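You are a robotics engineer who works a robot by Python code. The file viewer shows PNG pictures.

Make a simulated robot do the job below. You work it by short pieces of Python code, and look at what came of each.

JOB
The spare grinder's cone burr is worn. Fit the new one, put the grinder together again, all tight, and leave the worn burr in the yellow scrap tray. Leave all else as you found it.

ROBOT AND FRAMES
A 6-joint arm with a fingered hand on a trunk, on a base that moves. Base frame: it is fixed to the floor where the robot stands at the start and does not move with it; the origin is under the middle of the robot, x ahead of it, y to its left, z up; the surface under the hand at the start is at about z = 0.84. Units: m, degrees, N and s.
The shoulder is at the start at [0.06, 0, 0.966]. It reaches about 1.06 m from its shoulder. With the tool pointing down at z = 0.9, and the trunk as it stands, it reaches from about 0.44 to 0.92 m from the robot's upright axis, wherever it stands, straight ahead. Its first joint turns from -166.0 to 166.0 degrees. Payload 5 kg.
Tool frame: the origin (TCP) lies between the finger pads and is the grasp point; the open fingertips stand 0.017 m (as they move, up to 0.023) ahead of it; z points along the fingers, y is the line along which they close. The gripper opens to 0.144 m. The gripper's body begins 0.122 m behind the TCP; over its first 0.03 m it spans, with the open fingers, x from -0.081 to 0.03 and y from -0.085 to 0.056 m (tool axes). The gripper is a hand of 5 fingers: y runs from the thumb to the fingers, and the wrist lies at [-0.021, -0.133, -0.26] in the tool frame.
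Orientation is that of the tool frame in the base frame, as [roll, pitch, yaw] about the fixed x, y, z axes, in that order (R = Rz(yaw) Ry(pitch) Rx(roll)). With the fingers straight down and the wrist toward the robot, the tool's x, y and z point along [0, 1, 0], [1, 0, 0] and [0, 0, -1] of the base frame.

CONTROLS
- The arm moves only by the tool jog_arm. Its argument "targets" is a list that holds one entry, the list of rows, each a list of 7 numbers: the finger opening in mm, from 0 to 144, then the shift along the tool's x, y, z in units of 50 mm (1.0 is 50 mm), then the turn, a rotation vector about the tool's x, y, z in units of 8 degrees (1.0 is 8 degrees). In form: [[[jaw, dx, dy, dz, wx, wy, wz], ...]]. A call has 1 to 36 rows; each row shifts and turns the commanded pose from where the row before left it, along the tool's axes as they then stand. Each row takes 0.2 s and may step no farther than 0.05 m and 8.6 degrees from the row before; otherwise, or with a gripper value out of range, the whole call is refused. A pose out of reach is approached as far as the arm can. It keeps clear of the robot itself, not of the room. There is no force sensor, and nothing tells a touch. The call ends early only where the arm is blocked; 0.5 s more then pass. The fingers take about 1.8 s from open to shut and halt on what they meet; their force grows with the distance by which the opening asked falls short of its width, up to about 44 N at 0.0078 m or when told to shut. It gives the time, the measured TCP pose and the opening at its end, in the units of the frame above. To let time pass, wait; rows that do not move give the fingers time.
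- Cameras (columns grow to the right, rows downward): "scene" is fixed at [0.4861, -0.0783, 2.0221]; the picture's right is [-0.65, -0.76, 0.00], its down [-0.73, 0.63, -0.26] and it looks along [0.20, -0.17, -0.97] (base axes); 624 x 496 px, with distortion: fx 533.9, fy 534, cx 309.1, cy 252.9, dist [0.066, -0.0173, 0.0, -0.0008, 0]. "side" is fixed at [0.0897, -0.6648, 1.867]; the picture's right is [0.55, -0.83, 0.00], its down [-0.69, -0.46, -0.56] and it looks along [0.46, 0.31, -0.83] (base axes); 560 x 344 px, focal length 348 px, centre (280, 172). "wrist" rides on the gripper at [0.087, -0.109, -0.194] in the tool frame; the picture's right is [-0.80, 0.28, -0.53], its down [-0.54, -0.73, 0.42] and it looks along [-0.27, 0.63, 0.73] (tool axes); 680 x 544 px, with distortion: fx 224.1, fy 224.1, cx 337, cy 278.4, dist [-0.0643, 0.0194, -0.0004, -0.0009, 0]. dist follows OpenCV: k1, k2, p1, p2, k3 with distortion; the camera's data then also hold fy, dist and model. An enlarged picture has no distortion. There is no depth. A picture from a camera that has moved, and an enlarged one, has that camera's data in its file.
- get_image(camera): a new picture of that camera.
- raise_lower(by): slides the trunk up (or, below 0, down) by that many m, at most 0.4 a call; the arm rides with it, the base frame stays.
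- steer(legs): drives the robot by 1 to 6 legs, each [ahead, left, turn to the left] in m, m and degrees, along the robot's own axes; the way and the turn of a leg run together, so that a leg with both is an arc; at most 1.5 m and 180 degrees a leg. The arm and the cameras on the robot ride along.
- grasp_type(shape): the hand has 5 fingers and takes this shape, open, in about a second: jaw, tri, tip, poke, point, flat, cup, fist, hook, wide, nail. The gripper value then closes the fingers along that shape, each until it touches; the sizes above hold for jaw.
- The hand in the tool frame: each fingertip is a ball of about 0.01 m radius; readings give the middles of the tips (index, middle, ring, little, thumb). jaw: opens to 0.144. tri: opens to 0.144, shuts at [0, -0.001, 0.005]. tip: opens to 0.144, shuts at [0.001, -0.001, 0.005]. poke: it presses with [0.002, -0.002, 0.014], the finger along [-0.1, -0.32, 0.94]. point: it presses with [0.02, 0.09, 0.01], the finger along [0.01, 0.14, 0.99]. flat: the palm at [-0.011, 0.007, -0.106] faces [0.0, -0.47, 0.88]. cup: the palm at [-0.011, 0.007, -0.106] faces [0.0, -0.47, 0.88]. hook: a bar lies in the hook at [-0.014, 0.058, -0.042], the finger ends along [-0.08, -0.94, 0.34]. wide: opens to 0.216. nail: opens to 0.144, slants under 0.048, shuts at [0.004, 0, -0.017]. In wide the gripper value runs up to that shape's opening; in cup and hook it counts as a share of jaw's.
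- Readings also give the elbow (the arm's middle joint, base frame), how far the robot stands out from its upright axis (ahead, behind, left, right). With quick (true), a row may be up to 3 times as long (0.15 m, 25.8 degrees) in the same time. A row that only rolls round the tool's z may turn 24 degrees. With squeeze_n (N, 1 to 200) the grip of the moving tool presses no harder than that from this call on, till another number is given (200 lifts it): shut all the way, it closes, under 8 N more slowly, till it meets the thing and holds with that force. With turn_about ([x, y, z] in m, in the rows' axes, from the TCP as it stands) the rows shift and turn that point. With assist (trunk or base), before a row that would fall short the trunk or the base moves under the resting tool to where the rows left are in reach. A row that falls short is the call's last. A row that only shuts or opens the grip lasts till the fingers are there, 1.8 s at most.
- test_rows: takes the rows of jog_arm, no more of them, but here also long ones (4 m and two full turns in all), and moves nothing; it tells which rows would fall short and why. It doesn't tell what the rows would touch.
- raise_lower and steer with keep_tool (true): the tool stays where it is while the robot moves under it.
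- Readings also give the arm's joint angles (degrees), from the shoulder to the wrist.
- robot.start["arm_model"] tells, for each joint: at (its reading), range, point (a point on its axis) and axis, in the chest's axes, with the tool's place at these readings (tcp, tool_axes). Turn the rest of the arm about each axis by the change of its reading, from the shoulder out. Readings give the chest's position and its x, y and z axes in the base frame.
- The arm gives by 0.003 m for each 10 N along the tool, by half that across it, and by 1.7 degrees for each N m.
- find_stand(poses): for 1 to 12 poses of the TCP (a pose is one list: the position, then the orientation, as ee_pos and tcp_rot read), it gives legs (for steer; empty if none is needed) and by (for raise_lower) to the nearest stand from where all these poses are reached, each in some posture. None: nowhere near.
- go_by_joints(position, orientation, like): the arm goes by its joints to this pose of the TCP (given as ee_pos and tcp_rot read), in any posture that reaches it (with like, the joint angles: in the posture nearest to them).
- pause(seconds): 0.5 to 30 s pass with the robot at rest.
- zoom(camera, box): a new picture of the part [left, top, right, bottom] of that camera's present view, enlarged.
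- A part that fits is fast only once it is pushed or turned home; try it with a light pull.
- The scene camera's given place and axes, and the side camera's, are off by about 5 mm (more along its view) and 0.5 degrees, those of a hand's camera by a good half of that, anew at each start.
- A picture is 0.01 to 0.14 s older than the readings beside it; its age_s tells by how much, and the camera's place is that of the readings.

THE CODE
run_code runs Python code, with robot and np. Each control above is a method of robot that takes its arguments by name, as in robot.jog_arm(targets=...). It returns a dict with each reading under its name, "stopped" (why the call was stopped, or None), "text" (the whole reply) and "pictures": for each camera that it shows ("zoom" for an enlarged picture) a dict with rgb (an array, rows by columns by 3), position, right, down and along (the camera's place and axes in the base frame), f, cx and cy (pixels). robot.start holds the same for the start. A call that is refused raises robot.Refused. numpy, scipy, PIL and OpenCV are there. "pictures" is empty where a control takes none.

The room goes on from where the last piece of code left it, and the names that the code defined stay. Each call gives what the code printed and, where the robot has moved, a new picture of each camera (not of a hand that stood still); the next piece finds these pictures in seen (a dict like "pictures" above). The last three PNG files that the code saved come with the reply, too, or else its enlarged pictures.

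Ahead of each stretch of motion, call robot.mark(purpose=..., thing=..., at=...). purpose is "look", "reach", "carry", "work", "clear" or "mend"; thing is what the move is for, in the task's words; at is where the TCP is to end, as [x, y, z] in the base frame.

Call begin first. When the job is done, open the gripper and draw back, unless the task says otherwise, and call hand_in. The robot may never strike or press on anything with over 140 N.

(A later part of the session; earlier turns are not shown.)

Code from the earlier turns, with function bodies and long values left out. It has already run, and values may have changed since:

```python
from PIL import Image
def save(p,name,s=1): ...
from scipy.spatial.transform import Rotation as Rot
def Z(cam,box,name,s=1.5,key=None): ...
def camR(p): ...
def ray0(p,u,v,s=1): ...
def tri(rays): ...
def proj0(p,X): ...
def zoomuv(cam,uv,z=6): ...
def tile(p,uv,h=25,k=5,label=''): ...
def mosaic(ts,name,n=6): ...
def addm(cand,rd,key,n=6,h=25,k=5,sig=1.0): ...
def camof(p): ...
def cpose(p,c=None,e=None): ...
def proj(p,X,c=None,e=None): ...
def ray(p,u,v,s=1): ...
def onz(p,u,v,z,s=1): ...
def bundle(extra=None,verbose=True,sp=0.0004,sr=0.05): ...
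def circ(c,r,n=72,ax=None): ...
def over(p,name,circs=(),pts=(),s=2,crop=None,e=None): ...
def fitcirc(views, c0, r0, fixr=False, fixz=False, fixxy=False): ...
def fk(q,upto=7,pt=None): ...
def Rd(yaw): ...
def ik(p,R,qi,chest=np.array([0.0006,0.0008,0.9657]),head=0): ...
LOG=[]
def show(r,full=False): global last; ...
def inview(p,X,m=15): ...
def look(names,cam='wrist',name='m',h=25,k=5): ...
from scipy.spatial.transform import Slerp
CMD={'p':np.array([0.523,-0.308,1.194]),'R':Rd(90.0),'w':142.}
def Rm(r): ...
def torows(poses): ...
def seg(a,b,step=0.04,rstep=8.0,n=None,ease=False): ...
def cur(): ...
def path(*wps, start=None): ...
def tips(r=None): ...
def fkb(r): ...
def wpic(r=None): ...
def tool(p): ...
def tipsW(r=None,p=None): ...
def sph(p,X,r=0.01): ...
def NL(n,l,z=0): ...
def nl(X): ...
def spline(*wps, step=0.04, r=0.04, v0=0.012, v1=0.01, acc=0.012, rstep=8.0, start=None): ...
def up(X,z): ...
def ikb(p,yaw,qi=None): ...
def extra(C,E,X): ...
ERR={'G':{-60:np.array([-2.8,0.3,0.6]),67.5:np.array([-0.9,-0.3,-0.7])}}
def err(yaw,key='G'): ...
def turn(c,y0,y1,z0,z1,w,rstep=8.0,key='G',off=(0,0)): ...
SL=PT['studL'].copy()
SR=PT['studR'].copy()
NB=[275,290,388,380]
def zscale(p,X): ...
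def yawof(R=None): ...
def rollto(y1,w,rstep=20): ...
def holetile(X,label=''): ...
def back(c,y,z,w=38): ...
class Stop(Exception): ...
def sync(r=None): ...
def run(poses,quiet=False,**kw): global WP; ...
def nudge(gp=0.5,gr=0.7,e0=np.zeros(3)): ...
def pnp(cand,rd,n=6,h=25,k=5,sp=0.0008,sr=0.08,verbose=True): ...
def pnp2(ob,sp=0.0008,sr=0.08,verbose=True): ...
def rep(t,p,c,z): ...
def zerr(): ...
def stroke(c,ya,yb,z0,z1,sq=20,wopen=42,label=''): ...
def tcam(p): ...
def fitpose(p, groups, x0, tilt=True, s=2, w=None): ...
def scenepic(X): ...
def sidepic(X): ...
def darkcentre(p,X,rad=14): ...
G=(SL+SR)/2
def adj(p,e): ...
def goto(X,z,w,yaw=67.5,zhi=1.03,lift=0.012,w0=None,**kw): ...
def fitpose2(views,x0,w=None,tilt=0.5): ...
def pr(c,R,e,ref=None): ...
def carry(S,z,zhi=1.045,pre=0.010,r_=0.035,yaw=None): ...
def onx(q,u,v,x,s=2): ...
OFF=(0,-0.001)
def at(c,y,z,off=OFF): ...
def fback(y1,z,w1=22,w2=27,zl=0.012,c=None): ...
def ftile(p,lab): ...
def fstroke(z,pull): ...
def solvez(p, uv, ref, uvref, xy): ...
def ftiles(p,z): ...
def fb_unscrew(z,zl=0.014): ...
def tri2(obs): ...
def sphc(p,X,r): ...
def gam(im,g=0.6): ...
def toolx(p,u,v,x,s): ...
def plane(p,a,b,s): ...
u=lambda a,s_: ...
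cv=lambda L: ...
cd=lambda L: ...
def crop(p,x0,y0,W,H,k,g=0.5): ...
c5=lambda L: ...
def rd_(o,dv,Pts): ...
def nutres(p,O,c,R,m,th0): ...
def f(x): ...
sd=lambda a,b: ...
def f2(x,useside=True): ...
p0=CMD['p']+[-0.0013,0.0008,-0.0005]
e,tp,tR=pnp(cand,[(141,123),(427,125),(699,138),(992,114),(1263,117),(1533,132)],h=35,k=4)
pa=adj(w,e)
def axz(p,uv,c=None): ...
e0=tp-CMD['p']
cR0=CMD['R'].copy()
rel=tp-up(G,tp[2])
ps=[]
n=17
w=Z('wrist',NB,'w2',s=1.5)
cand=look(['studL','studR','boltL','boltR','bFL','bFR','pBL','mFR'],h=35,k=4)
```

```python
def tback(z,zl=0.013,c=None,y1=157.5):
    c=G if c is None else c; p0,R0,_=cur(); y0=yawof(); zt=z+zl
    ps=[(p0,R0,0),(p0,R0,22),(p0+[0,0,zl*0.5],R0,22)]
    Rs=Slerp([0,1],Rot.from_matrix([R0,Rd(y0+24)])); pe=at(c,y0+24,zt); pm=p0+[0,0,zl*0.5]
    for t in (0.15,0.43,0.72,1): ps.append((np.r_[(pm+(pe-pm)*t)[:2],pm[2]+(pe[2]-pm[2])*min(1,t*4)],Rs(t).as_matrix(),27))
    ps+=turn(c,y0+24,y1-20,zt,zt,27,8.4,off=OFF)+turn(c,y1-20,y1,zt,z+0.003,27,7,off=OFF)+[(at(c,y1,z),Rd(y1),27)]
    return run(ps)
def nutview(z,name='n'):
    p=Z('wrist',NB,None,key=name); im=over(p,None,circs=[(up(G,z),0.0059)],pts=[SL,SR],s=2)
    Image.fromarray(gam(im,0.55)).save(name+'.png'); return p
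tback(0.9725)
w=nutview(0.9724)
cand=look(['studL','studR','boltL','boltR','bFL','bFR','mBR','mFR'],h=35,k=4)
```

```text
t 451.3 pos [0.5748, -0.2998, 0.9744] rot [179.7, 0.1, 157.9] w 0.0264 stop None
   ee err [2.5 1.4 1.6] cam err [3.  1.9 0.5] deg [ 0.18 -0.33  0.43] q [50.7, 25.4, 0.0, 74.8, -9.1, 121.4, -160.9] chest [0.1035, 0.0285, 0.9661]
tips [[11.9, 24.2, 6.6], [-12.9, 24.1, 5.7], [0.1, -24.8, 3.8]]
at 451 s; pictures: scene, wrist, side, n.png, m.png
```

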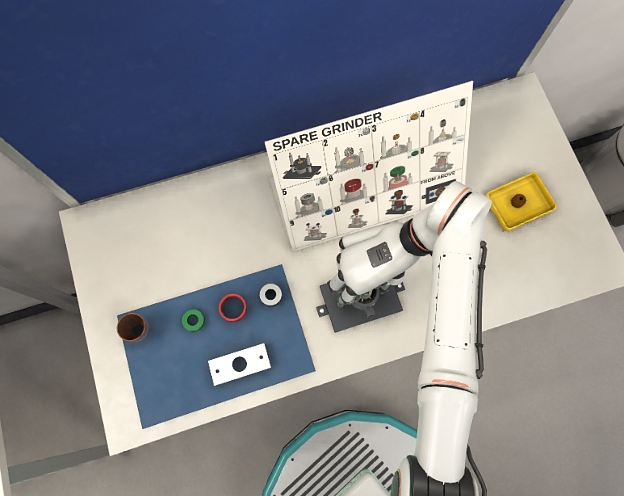

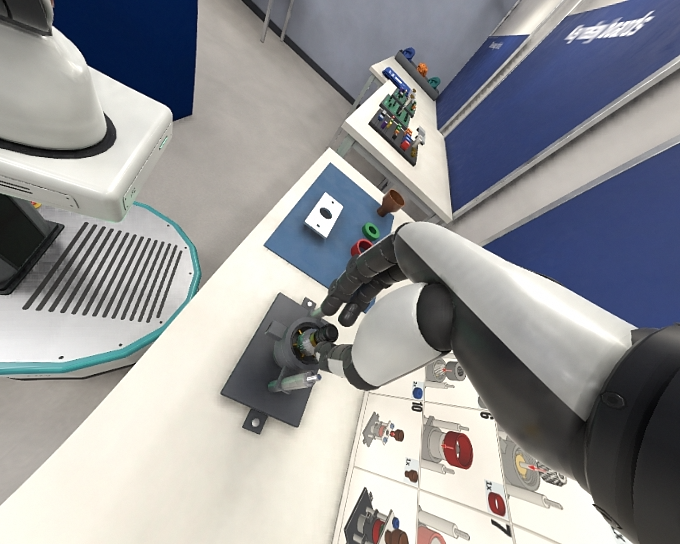

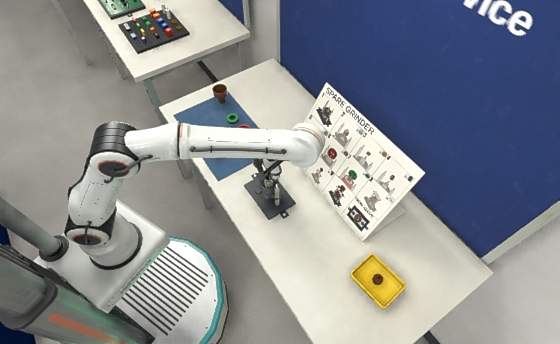

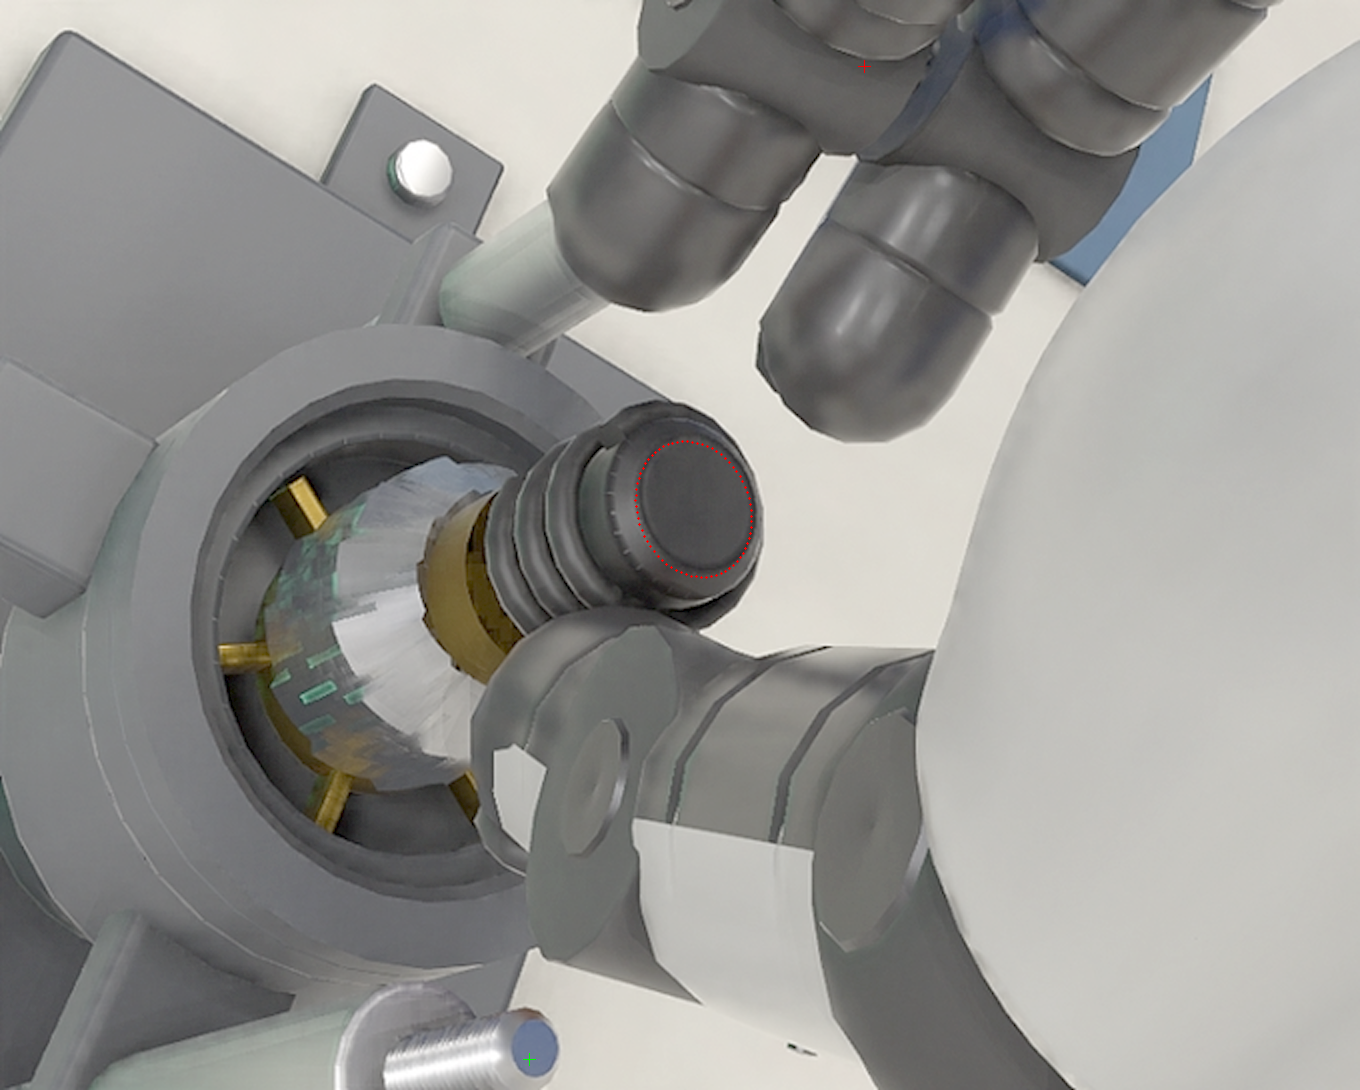

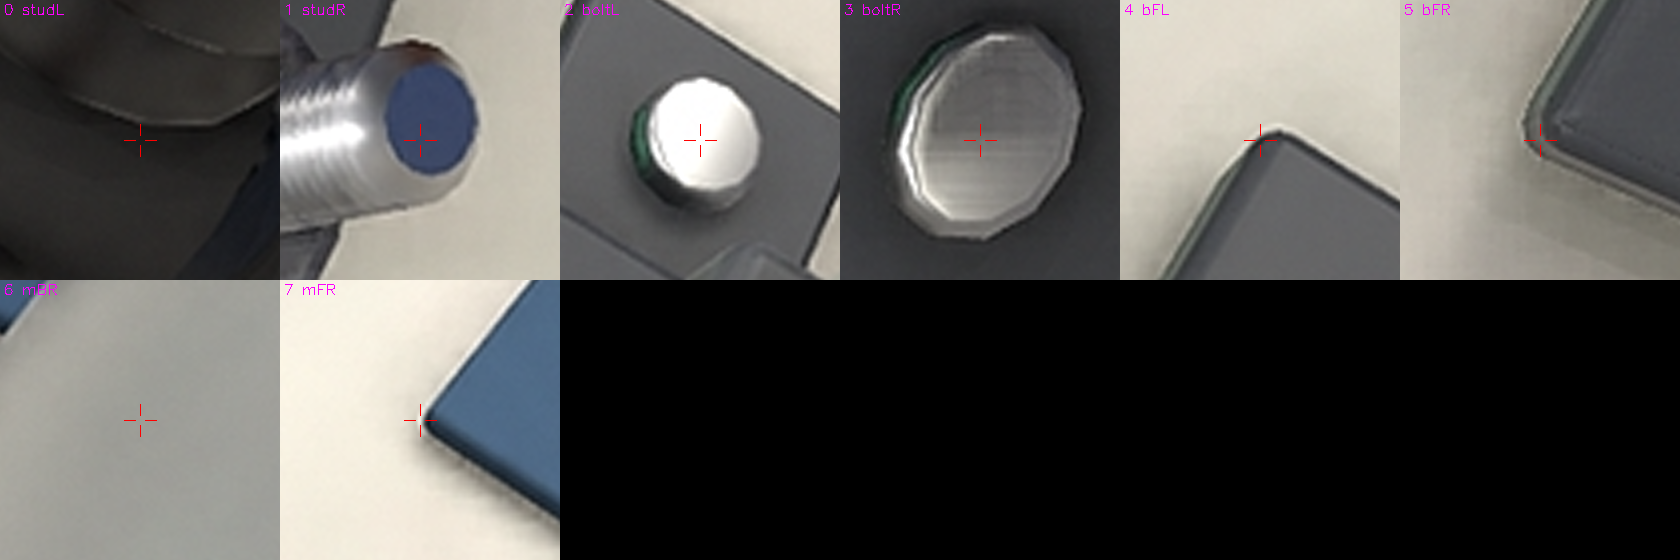

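```python
e,tp,tR=pnp(cand,[None,(430,118),(706,133),(997,125),(1277,133),(1548,137),None,(425,421)],h=35,k=4)
pa=adj(w,e); zt=axz(pa,u((700,503),2)); print('top',zt)
def riba(p,uv,zt):
    X=onz(p,uv[0],uv[1],zt-0.0035,1); return np.degrees(np.arctan2(X[1]-G[1],X[0]-G[0])),np.hypot(*(X-up(G,X[2]))[:2])*1000
print('rib',riba(pa,u((606,433),2),zt[0]))
print('nut in tool',tR.T@(up(G,zt[0])-tp)*1000)
for l in LOG[-12:]:
    if 'tp' in l: print(l['time_s'],round(l['tcp_rot'][2]),np.round((l['tp']-l['cp'])*1000,1),np.round((np.array(l['ee_pos'])-l['cp'])*1000,1))
```

```text
pnp res 3.07 e [-0.24 -0.85  0.04] [ 0.06  0.06 -0.04] tool [ 0.5749 -0.3001  0.9733] err [2.59 1.18 0.51] [ 0.25 -0.27  0.39]
top (np.float64(0.9725130186067997), np.float64(0.2710534449377345))
rib (np.float64(139.91934616656062), np.float64(9.365670477767807))
nut in tool [ 1.6671 -3.8065  0.7635]
422.4 68 [2.3 0.2 2. ] [2.6 0.8 1.3]
425.5 68 [-0.1  0.7  2.5] [0.3 0.4 3.1]
426.9 68 [-0.4  1.   0.9] [0.6 2.  3. ]
429.1 55 [0.3 2.1 0.7] [0.  0.9 1.3]
430.3 55 [ 0.9 -0.1  0.8] [0.6 0.  2.2]
432.1 55 [ 0.6 -0.   1.4] [0.2 0.1 1.5]
436.2 67 [0.7 0.7 1.7] [1.9 0.7 1.8]
437.3 68 [ 4.3  0.5 -0.6] [2.6 0.6 1.6]
439.4 68 [3.3 0.4 0.6] [2.4 0.6 2.3]
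443.2 -72 [1.  1.2 1.7] [0.9 0.5 2.6]
451.3 158 [3.  1.9 0.5] [2.5 1.4 1.6]
at 451 s; pictures: none, as the robot has not moved
```

```python
ERR['Gold']=ERR['G']; ERR['G']={-78:np.array([0.8,0.8,0.3]),0:np.array([0.8,0.5,0.3]),67.5:np.array([1.2,0.3,0.6]),160:np.array([2.2,0.9,0.5])}
def tstroke(z,sq=20,y0=157.5,y1=-78,dz=-0.0016,c=None):
    c=G if c is None else c
    ps=[(at(c,y0,z),Rd(y0),27),(at(c,y0,z),Rd(y0),0)]+turn(c,y0,y1,z-0.0003,z+dz,0,8.4,off=OFF)
    return run(ps,squeeze_n=sq)
robot.mark(purpose='work',thing='feed nut',at=[0.572,-0.303,0.971])
tstroke(0.9722)
w=nutview(0.9717,'n1')
tback(0.9715)
w=nutview(0.9717,'n2')
cand=look(['studR','boltL','boltR','bFL','bFR','mFR'],h=35,k=4)
```

```text
t 458.6 pos [0.5726, -0.3013, 0.972] rot [-179.9, -0.2, -77.8] w 0.0085 stop None
   ee err [2.4 2.7 1.7] cam err [1.8 3.7 0.4] deg [ 0.01 -0.08  0.25] q [27.9, 26.5, 0.0, 73.3, -77.1, 138.7, 85.1] chest [0.1035, 0.0289, 0.9661]
tips [[12.4, 12.8, 5.8], [-12.5, 10.2, 5.3], [1.6, -17.1, 2.6]]
t 466.7 pos [0.5734, -0.303, 0.9745] rot [179.7, 0.1, 157.9] w 0.0285 stop None
   ee err [ 3.3 -0.1  3.5] cam err [2.9 0.5 1.4] deg [ 0.35 -0.18  0.36] q [51.0, 25.6, 0.0, 74.6, -9.5, 121.9, -161.3] chest [0.1031, 0.0295, 0.9648]
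tips [[12.6, 22.5, 5.4], [-12.7, 22.5, 4.6], [0.5, -23.5, 4.8]]
at 467 s; pictures: scene, wrist, side, n1.png, n2.png, m.png
```

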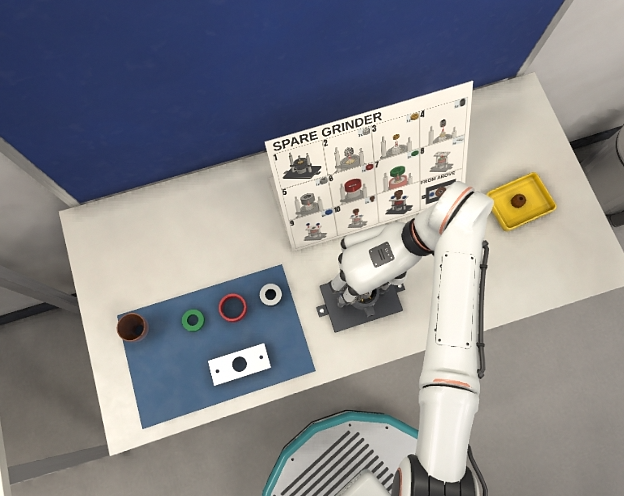

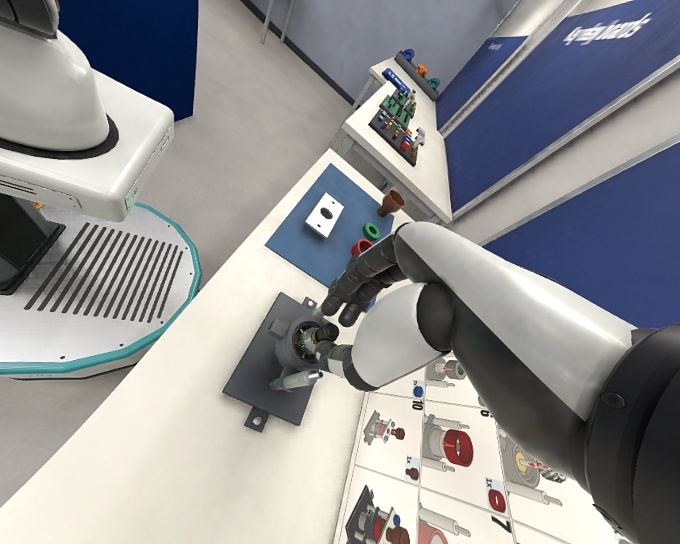

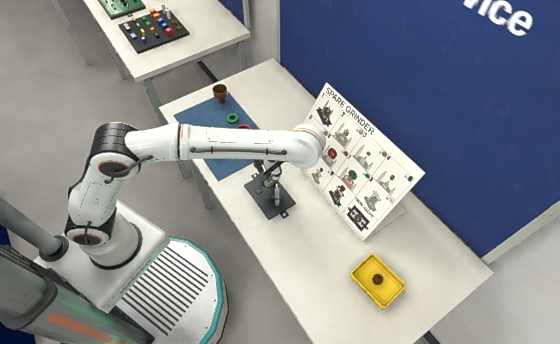

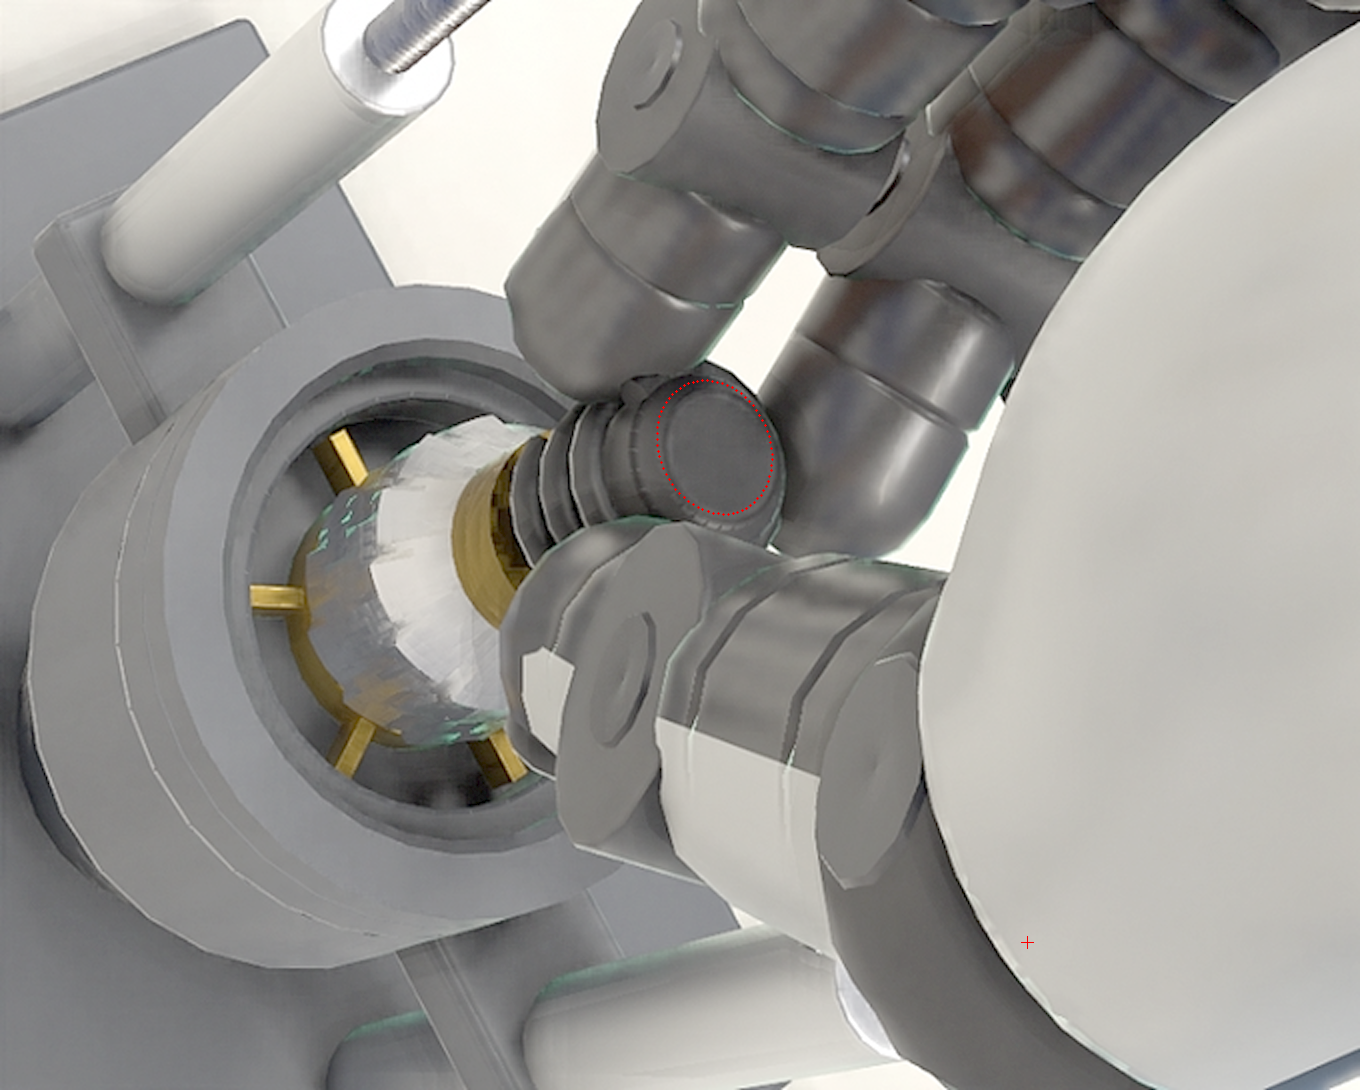

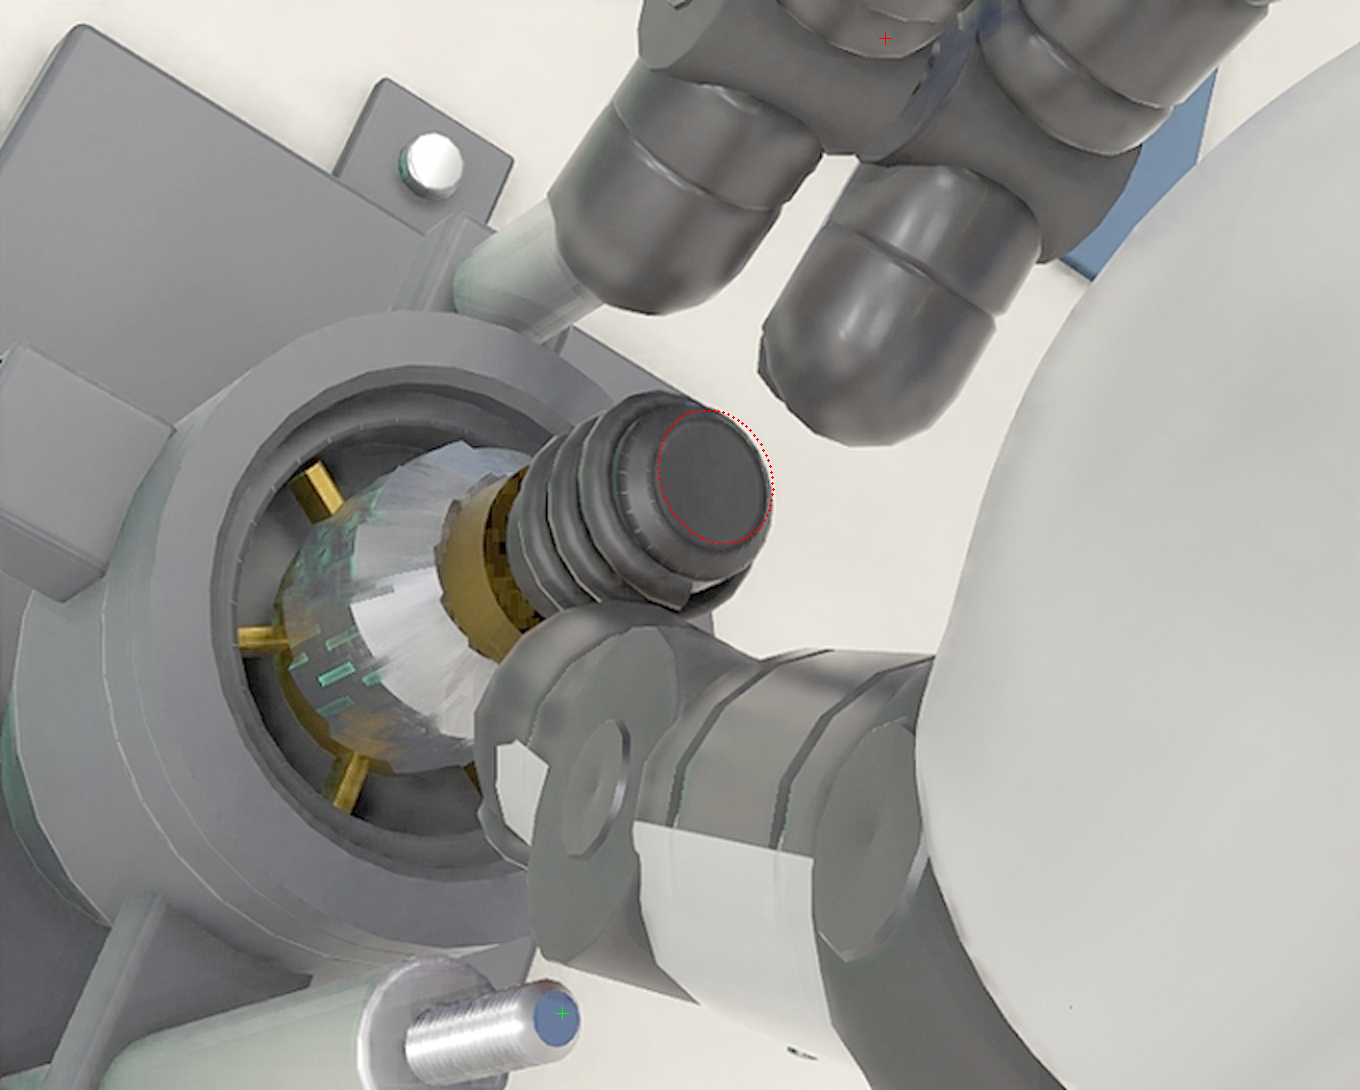

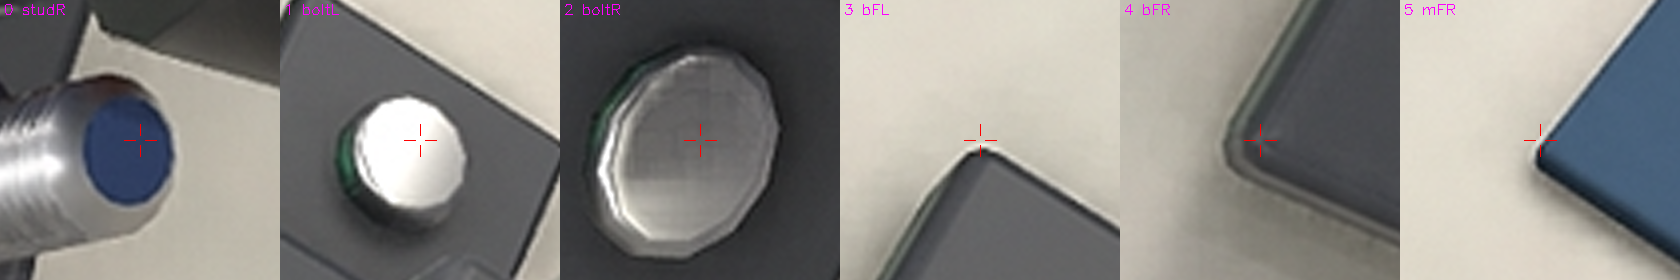

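```python
e,tp,tR=pnp(cand,[(127,151),(411,152),(695,149),(981,152),(1249,147),(1538,157)],h=35,k=4)
pa=adj(w,e); zt=axz(pa,u((712,482),2)); print('top',zt,'rib',riba(pa,u((688,592),2),zt[0]),'nut in tool',tR.T@(up(G,zt[0])-tp)*1000)
def tback(z,zl=0.013,c=None,y1=157.5,wo=27,wl=21):
    c=G if c is None else c; p0,R0,_=cur(); y0=yawof(); zt=z+zl
    ps=[(p0,R0,0),(p0,R0,22),(p0+[0,0,zl*0.5],R0,22)]
    Rs=Slerp([0,1],Rot.from_matrix([R0,Rd(y0+24)])); pe=at(c,y0+24,zt); pm=p0+[0,0,zl*0.5]
    for t in (0.15,0.43,0.72,1): ps.append((np.r_[(pm+(pe-pm)*t)[:2],pm[2]+(pe[2]-pm[2])*min(1,t*4)],Rs(t).as_matrix(),wo))
    ps+=turn(c,y0+24,y1-20,zt,zt,wo,8.4,off=OFF)+turn(c,y1-20,y1,zt,z+0.005,wl,7,off=OFF)+[(at(c,y1,z+0.0015),Rd(y1),wl)]
    return run(ps)
def tstroke(z,sq=20,y0=157.5,y1=-78,dz=-0.0012,c=None):
    c=G if c is None else c
    ps=[(at(c,y0,z),Rd(y0),16),(at(c,y0,z),Rd(y0),0)]+turn(c,y0,y1,z-0.0002,z+dz,0,8.4,off=OFF)
    return run(ps,squeeze_n=sq)
ERR['G']={-78:np.array([1.2,1.6,0.3]),0:np.array([0.8,0.7,0.3]),67.5:np.array([1.2,0.3,0.6]),160:np.array([2.4,0.5,0.7])}
tstroke(0.9718)
w=nutview(0.9709,'n1')
tback(0.971)
w=nutview(0.9709,'n2')
cand=look(['studR','boltL','boltR','bFL','bFR','mFR'],h=35,k=4)
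```

```text
pnp res 1.77 e [ 0.02 -0.01  0.96] [ 0.06 -0.01  0.06] tool [ 0.5731 -0.3021  0.9734] err [2.92 0.81 2.45] [ 0.41 -0.19  0.42]
top (np.float64(0.9719618867354224), np.float64(0.05401462880310147)) rib (np.float64(-94.16862900235053), np.float64(8.94121576733534)) nut in tool [ 0.725  -1.2205  1.4746]
t 474.3 pos [0.5728, -0.3042, 0.9737] rot [179.9, -0.1, -77.3] w 0.0141 stop None
   ee err [3.  0.6 3.4] cam err [2.7 0.4 0.6] deg [-0.04  0.06  0.69] q [28.0, 26.8, 0.0, 72.9, -77.7, 139.0, 84.3] chest [0.1036, 0.0298, 0.9648]
tips [[12.2, 12.6, 4.6], [-12.7, 13.8, 4.0], [-1.0, -17.0, 2.3]]
t 482.1 pos [0.5735, -0.3017, 0.9751] rot [-180.0, 0.2, 158.1] w 0.0192 stop None
   ee err [3.5 0.8 3.3] cam err [5.3 2.3 2.9] deg [-0.04 -0.28  0.6 ] q [50.7, 25.3, 0.0, 74.7, -9.6, 121.7, -161.2] chest [0.1031, 0.0295, 0.9646]
tips [[11.7, 20.4, 6.4], [-11.9, 18.2, 4.7], [-0.5, -25.8, 5.1]]
at 482 s; pictures: scene, wrist, side, n1.png, n2.png, m.png
```

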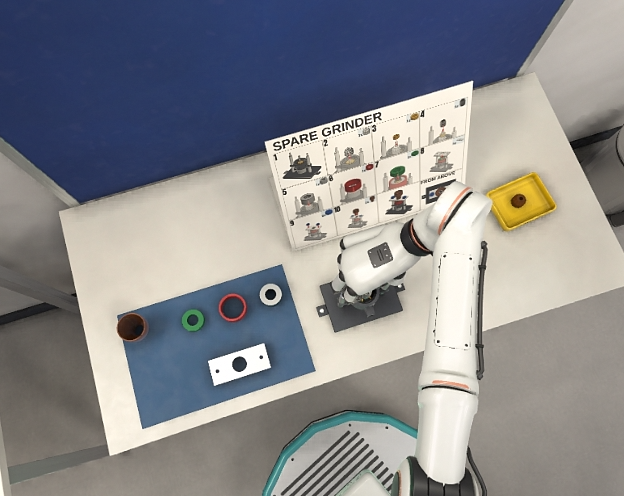

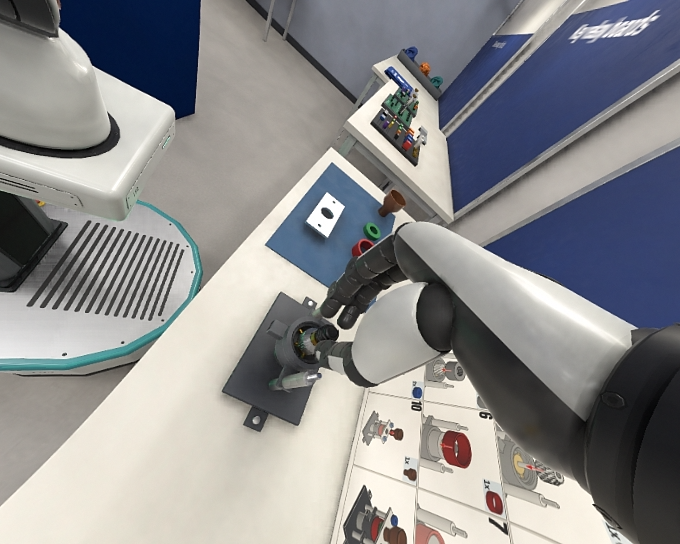

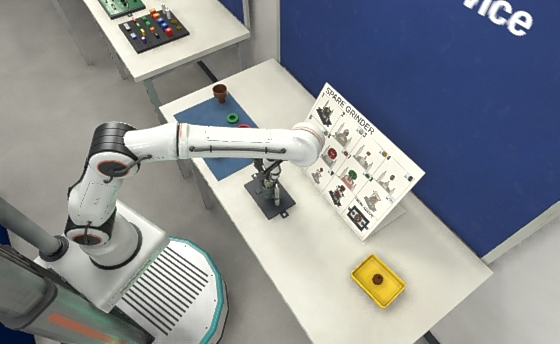

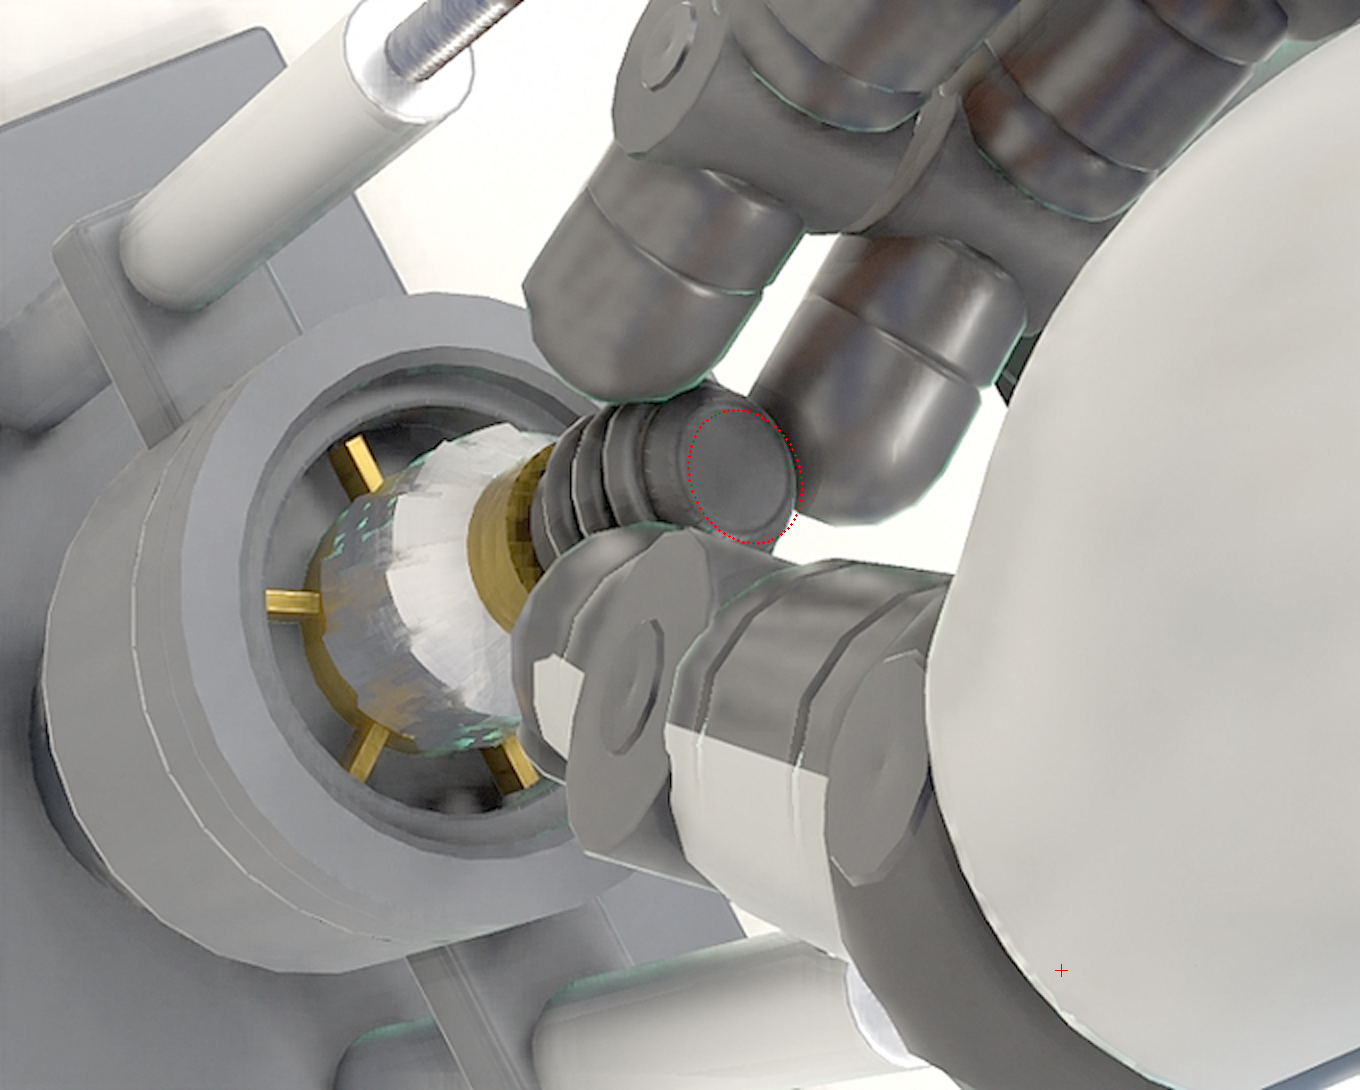

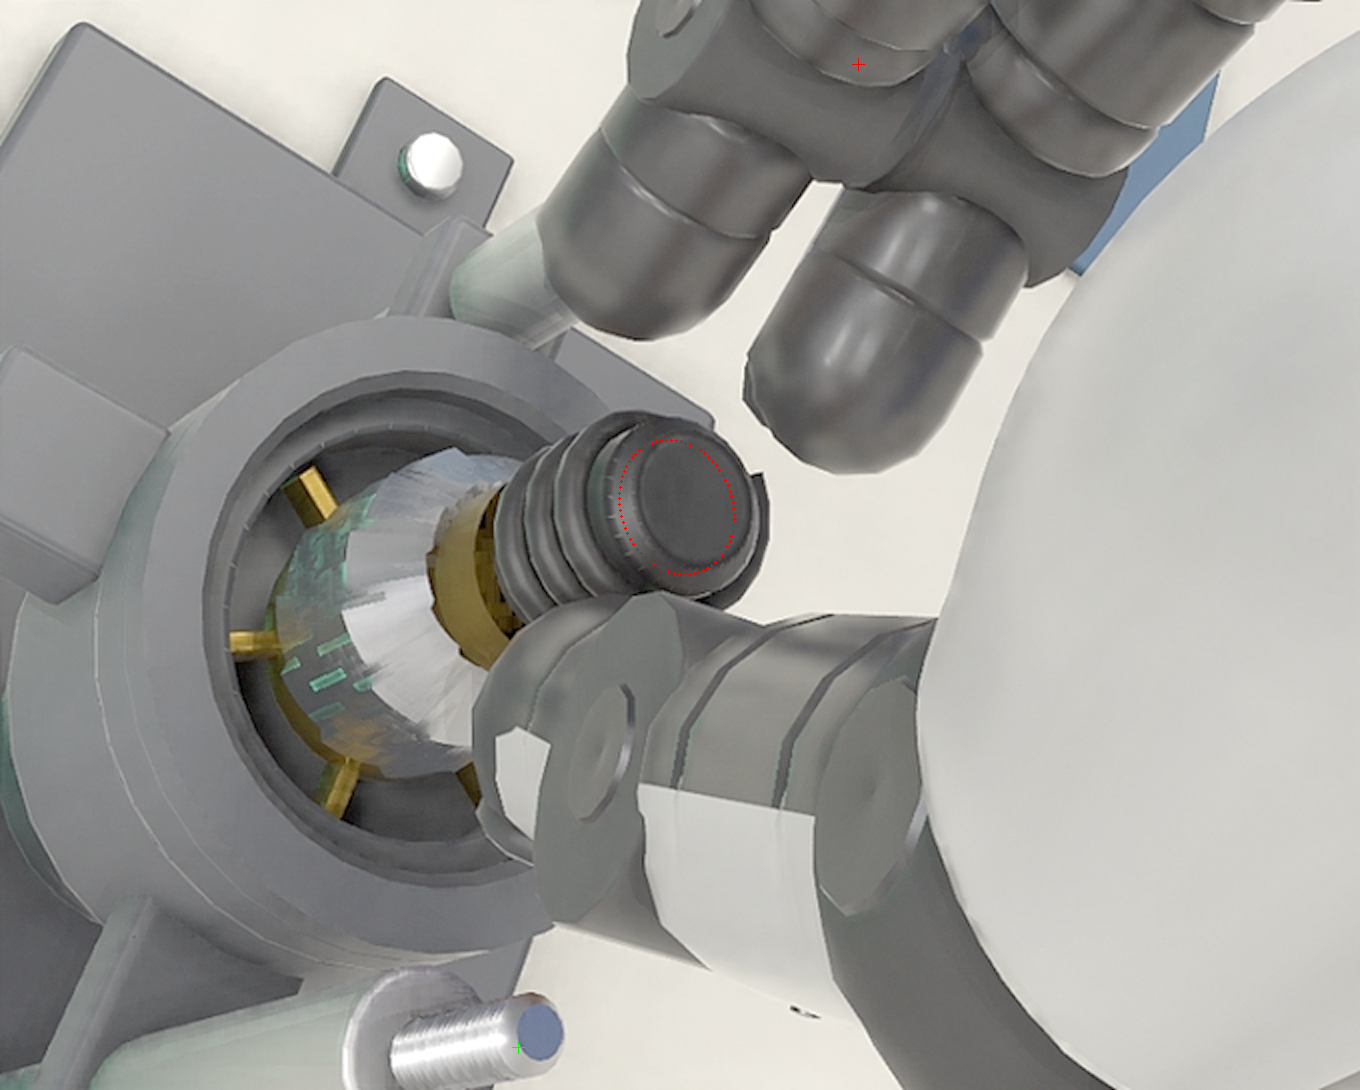

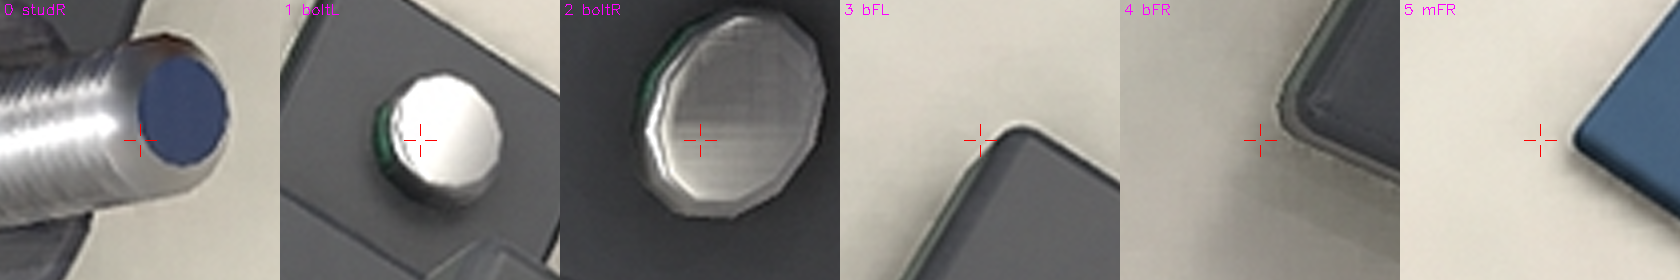

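```python
e,tp,tR=pnp(cand,[(182,111),(447,129),(742,105),(1021,128),(1303,116),(1577,139)],h=35,k=4)
pa=adj(w,e); zt=axz(pa,u((693,499),2)); print('top',zt,'rib',riba(pa,u((756,475),2),zt[0]),'nut in tool',tR.T@(up(G,zt[0])-tp)*1000)
```

```text
pnp res 2.33 e [-1.55 -1.01  0.18] [-0.06  0.09  0.07] tool [ 0.5733 -0.3013  0.9747] err [3.36 1.24 2.88] [-0.1  -0.19  0.67]
top (np.float64(0.9703534599796991), np.float64(0.07558541039034176)) rib (np.float64(24.33494146674174), np.float64(9.943140577001325)) nut in tool [ 0.6726 -2.0617  4.3231]
at 482 s; pictures: none, as the robot has not moved
```

```python
ERR['G']={-78:np.array([2.0,1.2,1.2]),0:np.array([1.5,0.7,1.2]),67.5:np.array([1.8,0.4,1.5]),160:np.array([3.0,0.9,2.4])}
tstroke(0.9712,dz=-0.001)
w=nutview(0.9700,'n1')
tback(0.9703)
w=nutview(0.9700,'n2')
cand=look(['studR','boltL','boltR','bFL','bFR','mFR'],h=35,k=4)
```

```text
t 488.9 pos [0.5736, -0.3028, 0.9714] rot [179.7, 0.0, -77.2] w 0.0156 stop None
   ee err [4.6 1.6 2.4] cam err [5.4 3.5 1.4] deg [-0.02  0.2   0.88] q [27.8, 26.6, 0.0, 73.2, -77.5, 138.8, 84.5] chest [0.1051, 0.0289, 0.9663]
tips [[12.3, 14.4, 3.9], [-14.0, 14.7, 3.2], [-0.9, -15.5, 3.2]]
t 496.5 pos [0.5715, -0.3018, 0.9737] rot [179.8, 0.3, 158.5] w 0.0219 stop None
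   ee err [2.1 1.1 4.3] cam err [1.3 0.8 4.6] deg [ 0.2  -0.37  0.99] q [51.0, 25.4, 0.0, 74.9, -9.6, 121.9, -162.0] chest [0.1026, 0.029, 0.966]
tips [[11.9, 20.8, 5.0], [-11.7, 17.5, 3.9], [0.5, -23.0, 3.4]]
at 496 s; pictures: scene, wrist, side, n1.png, n2.png, m.png
```

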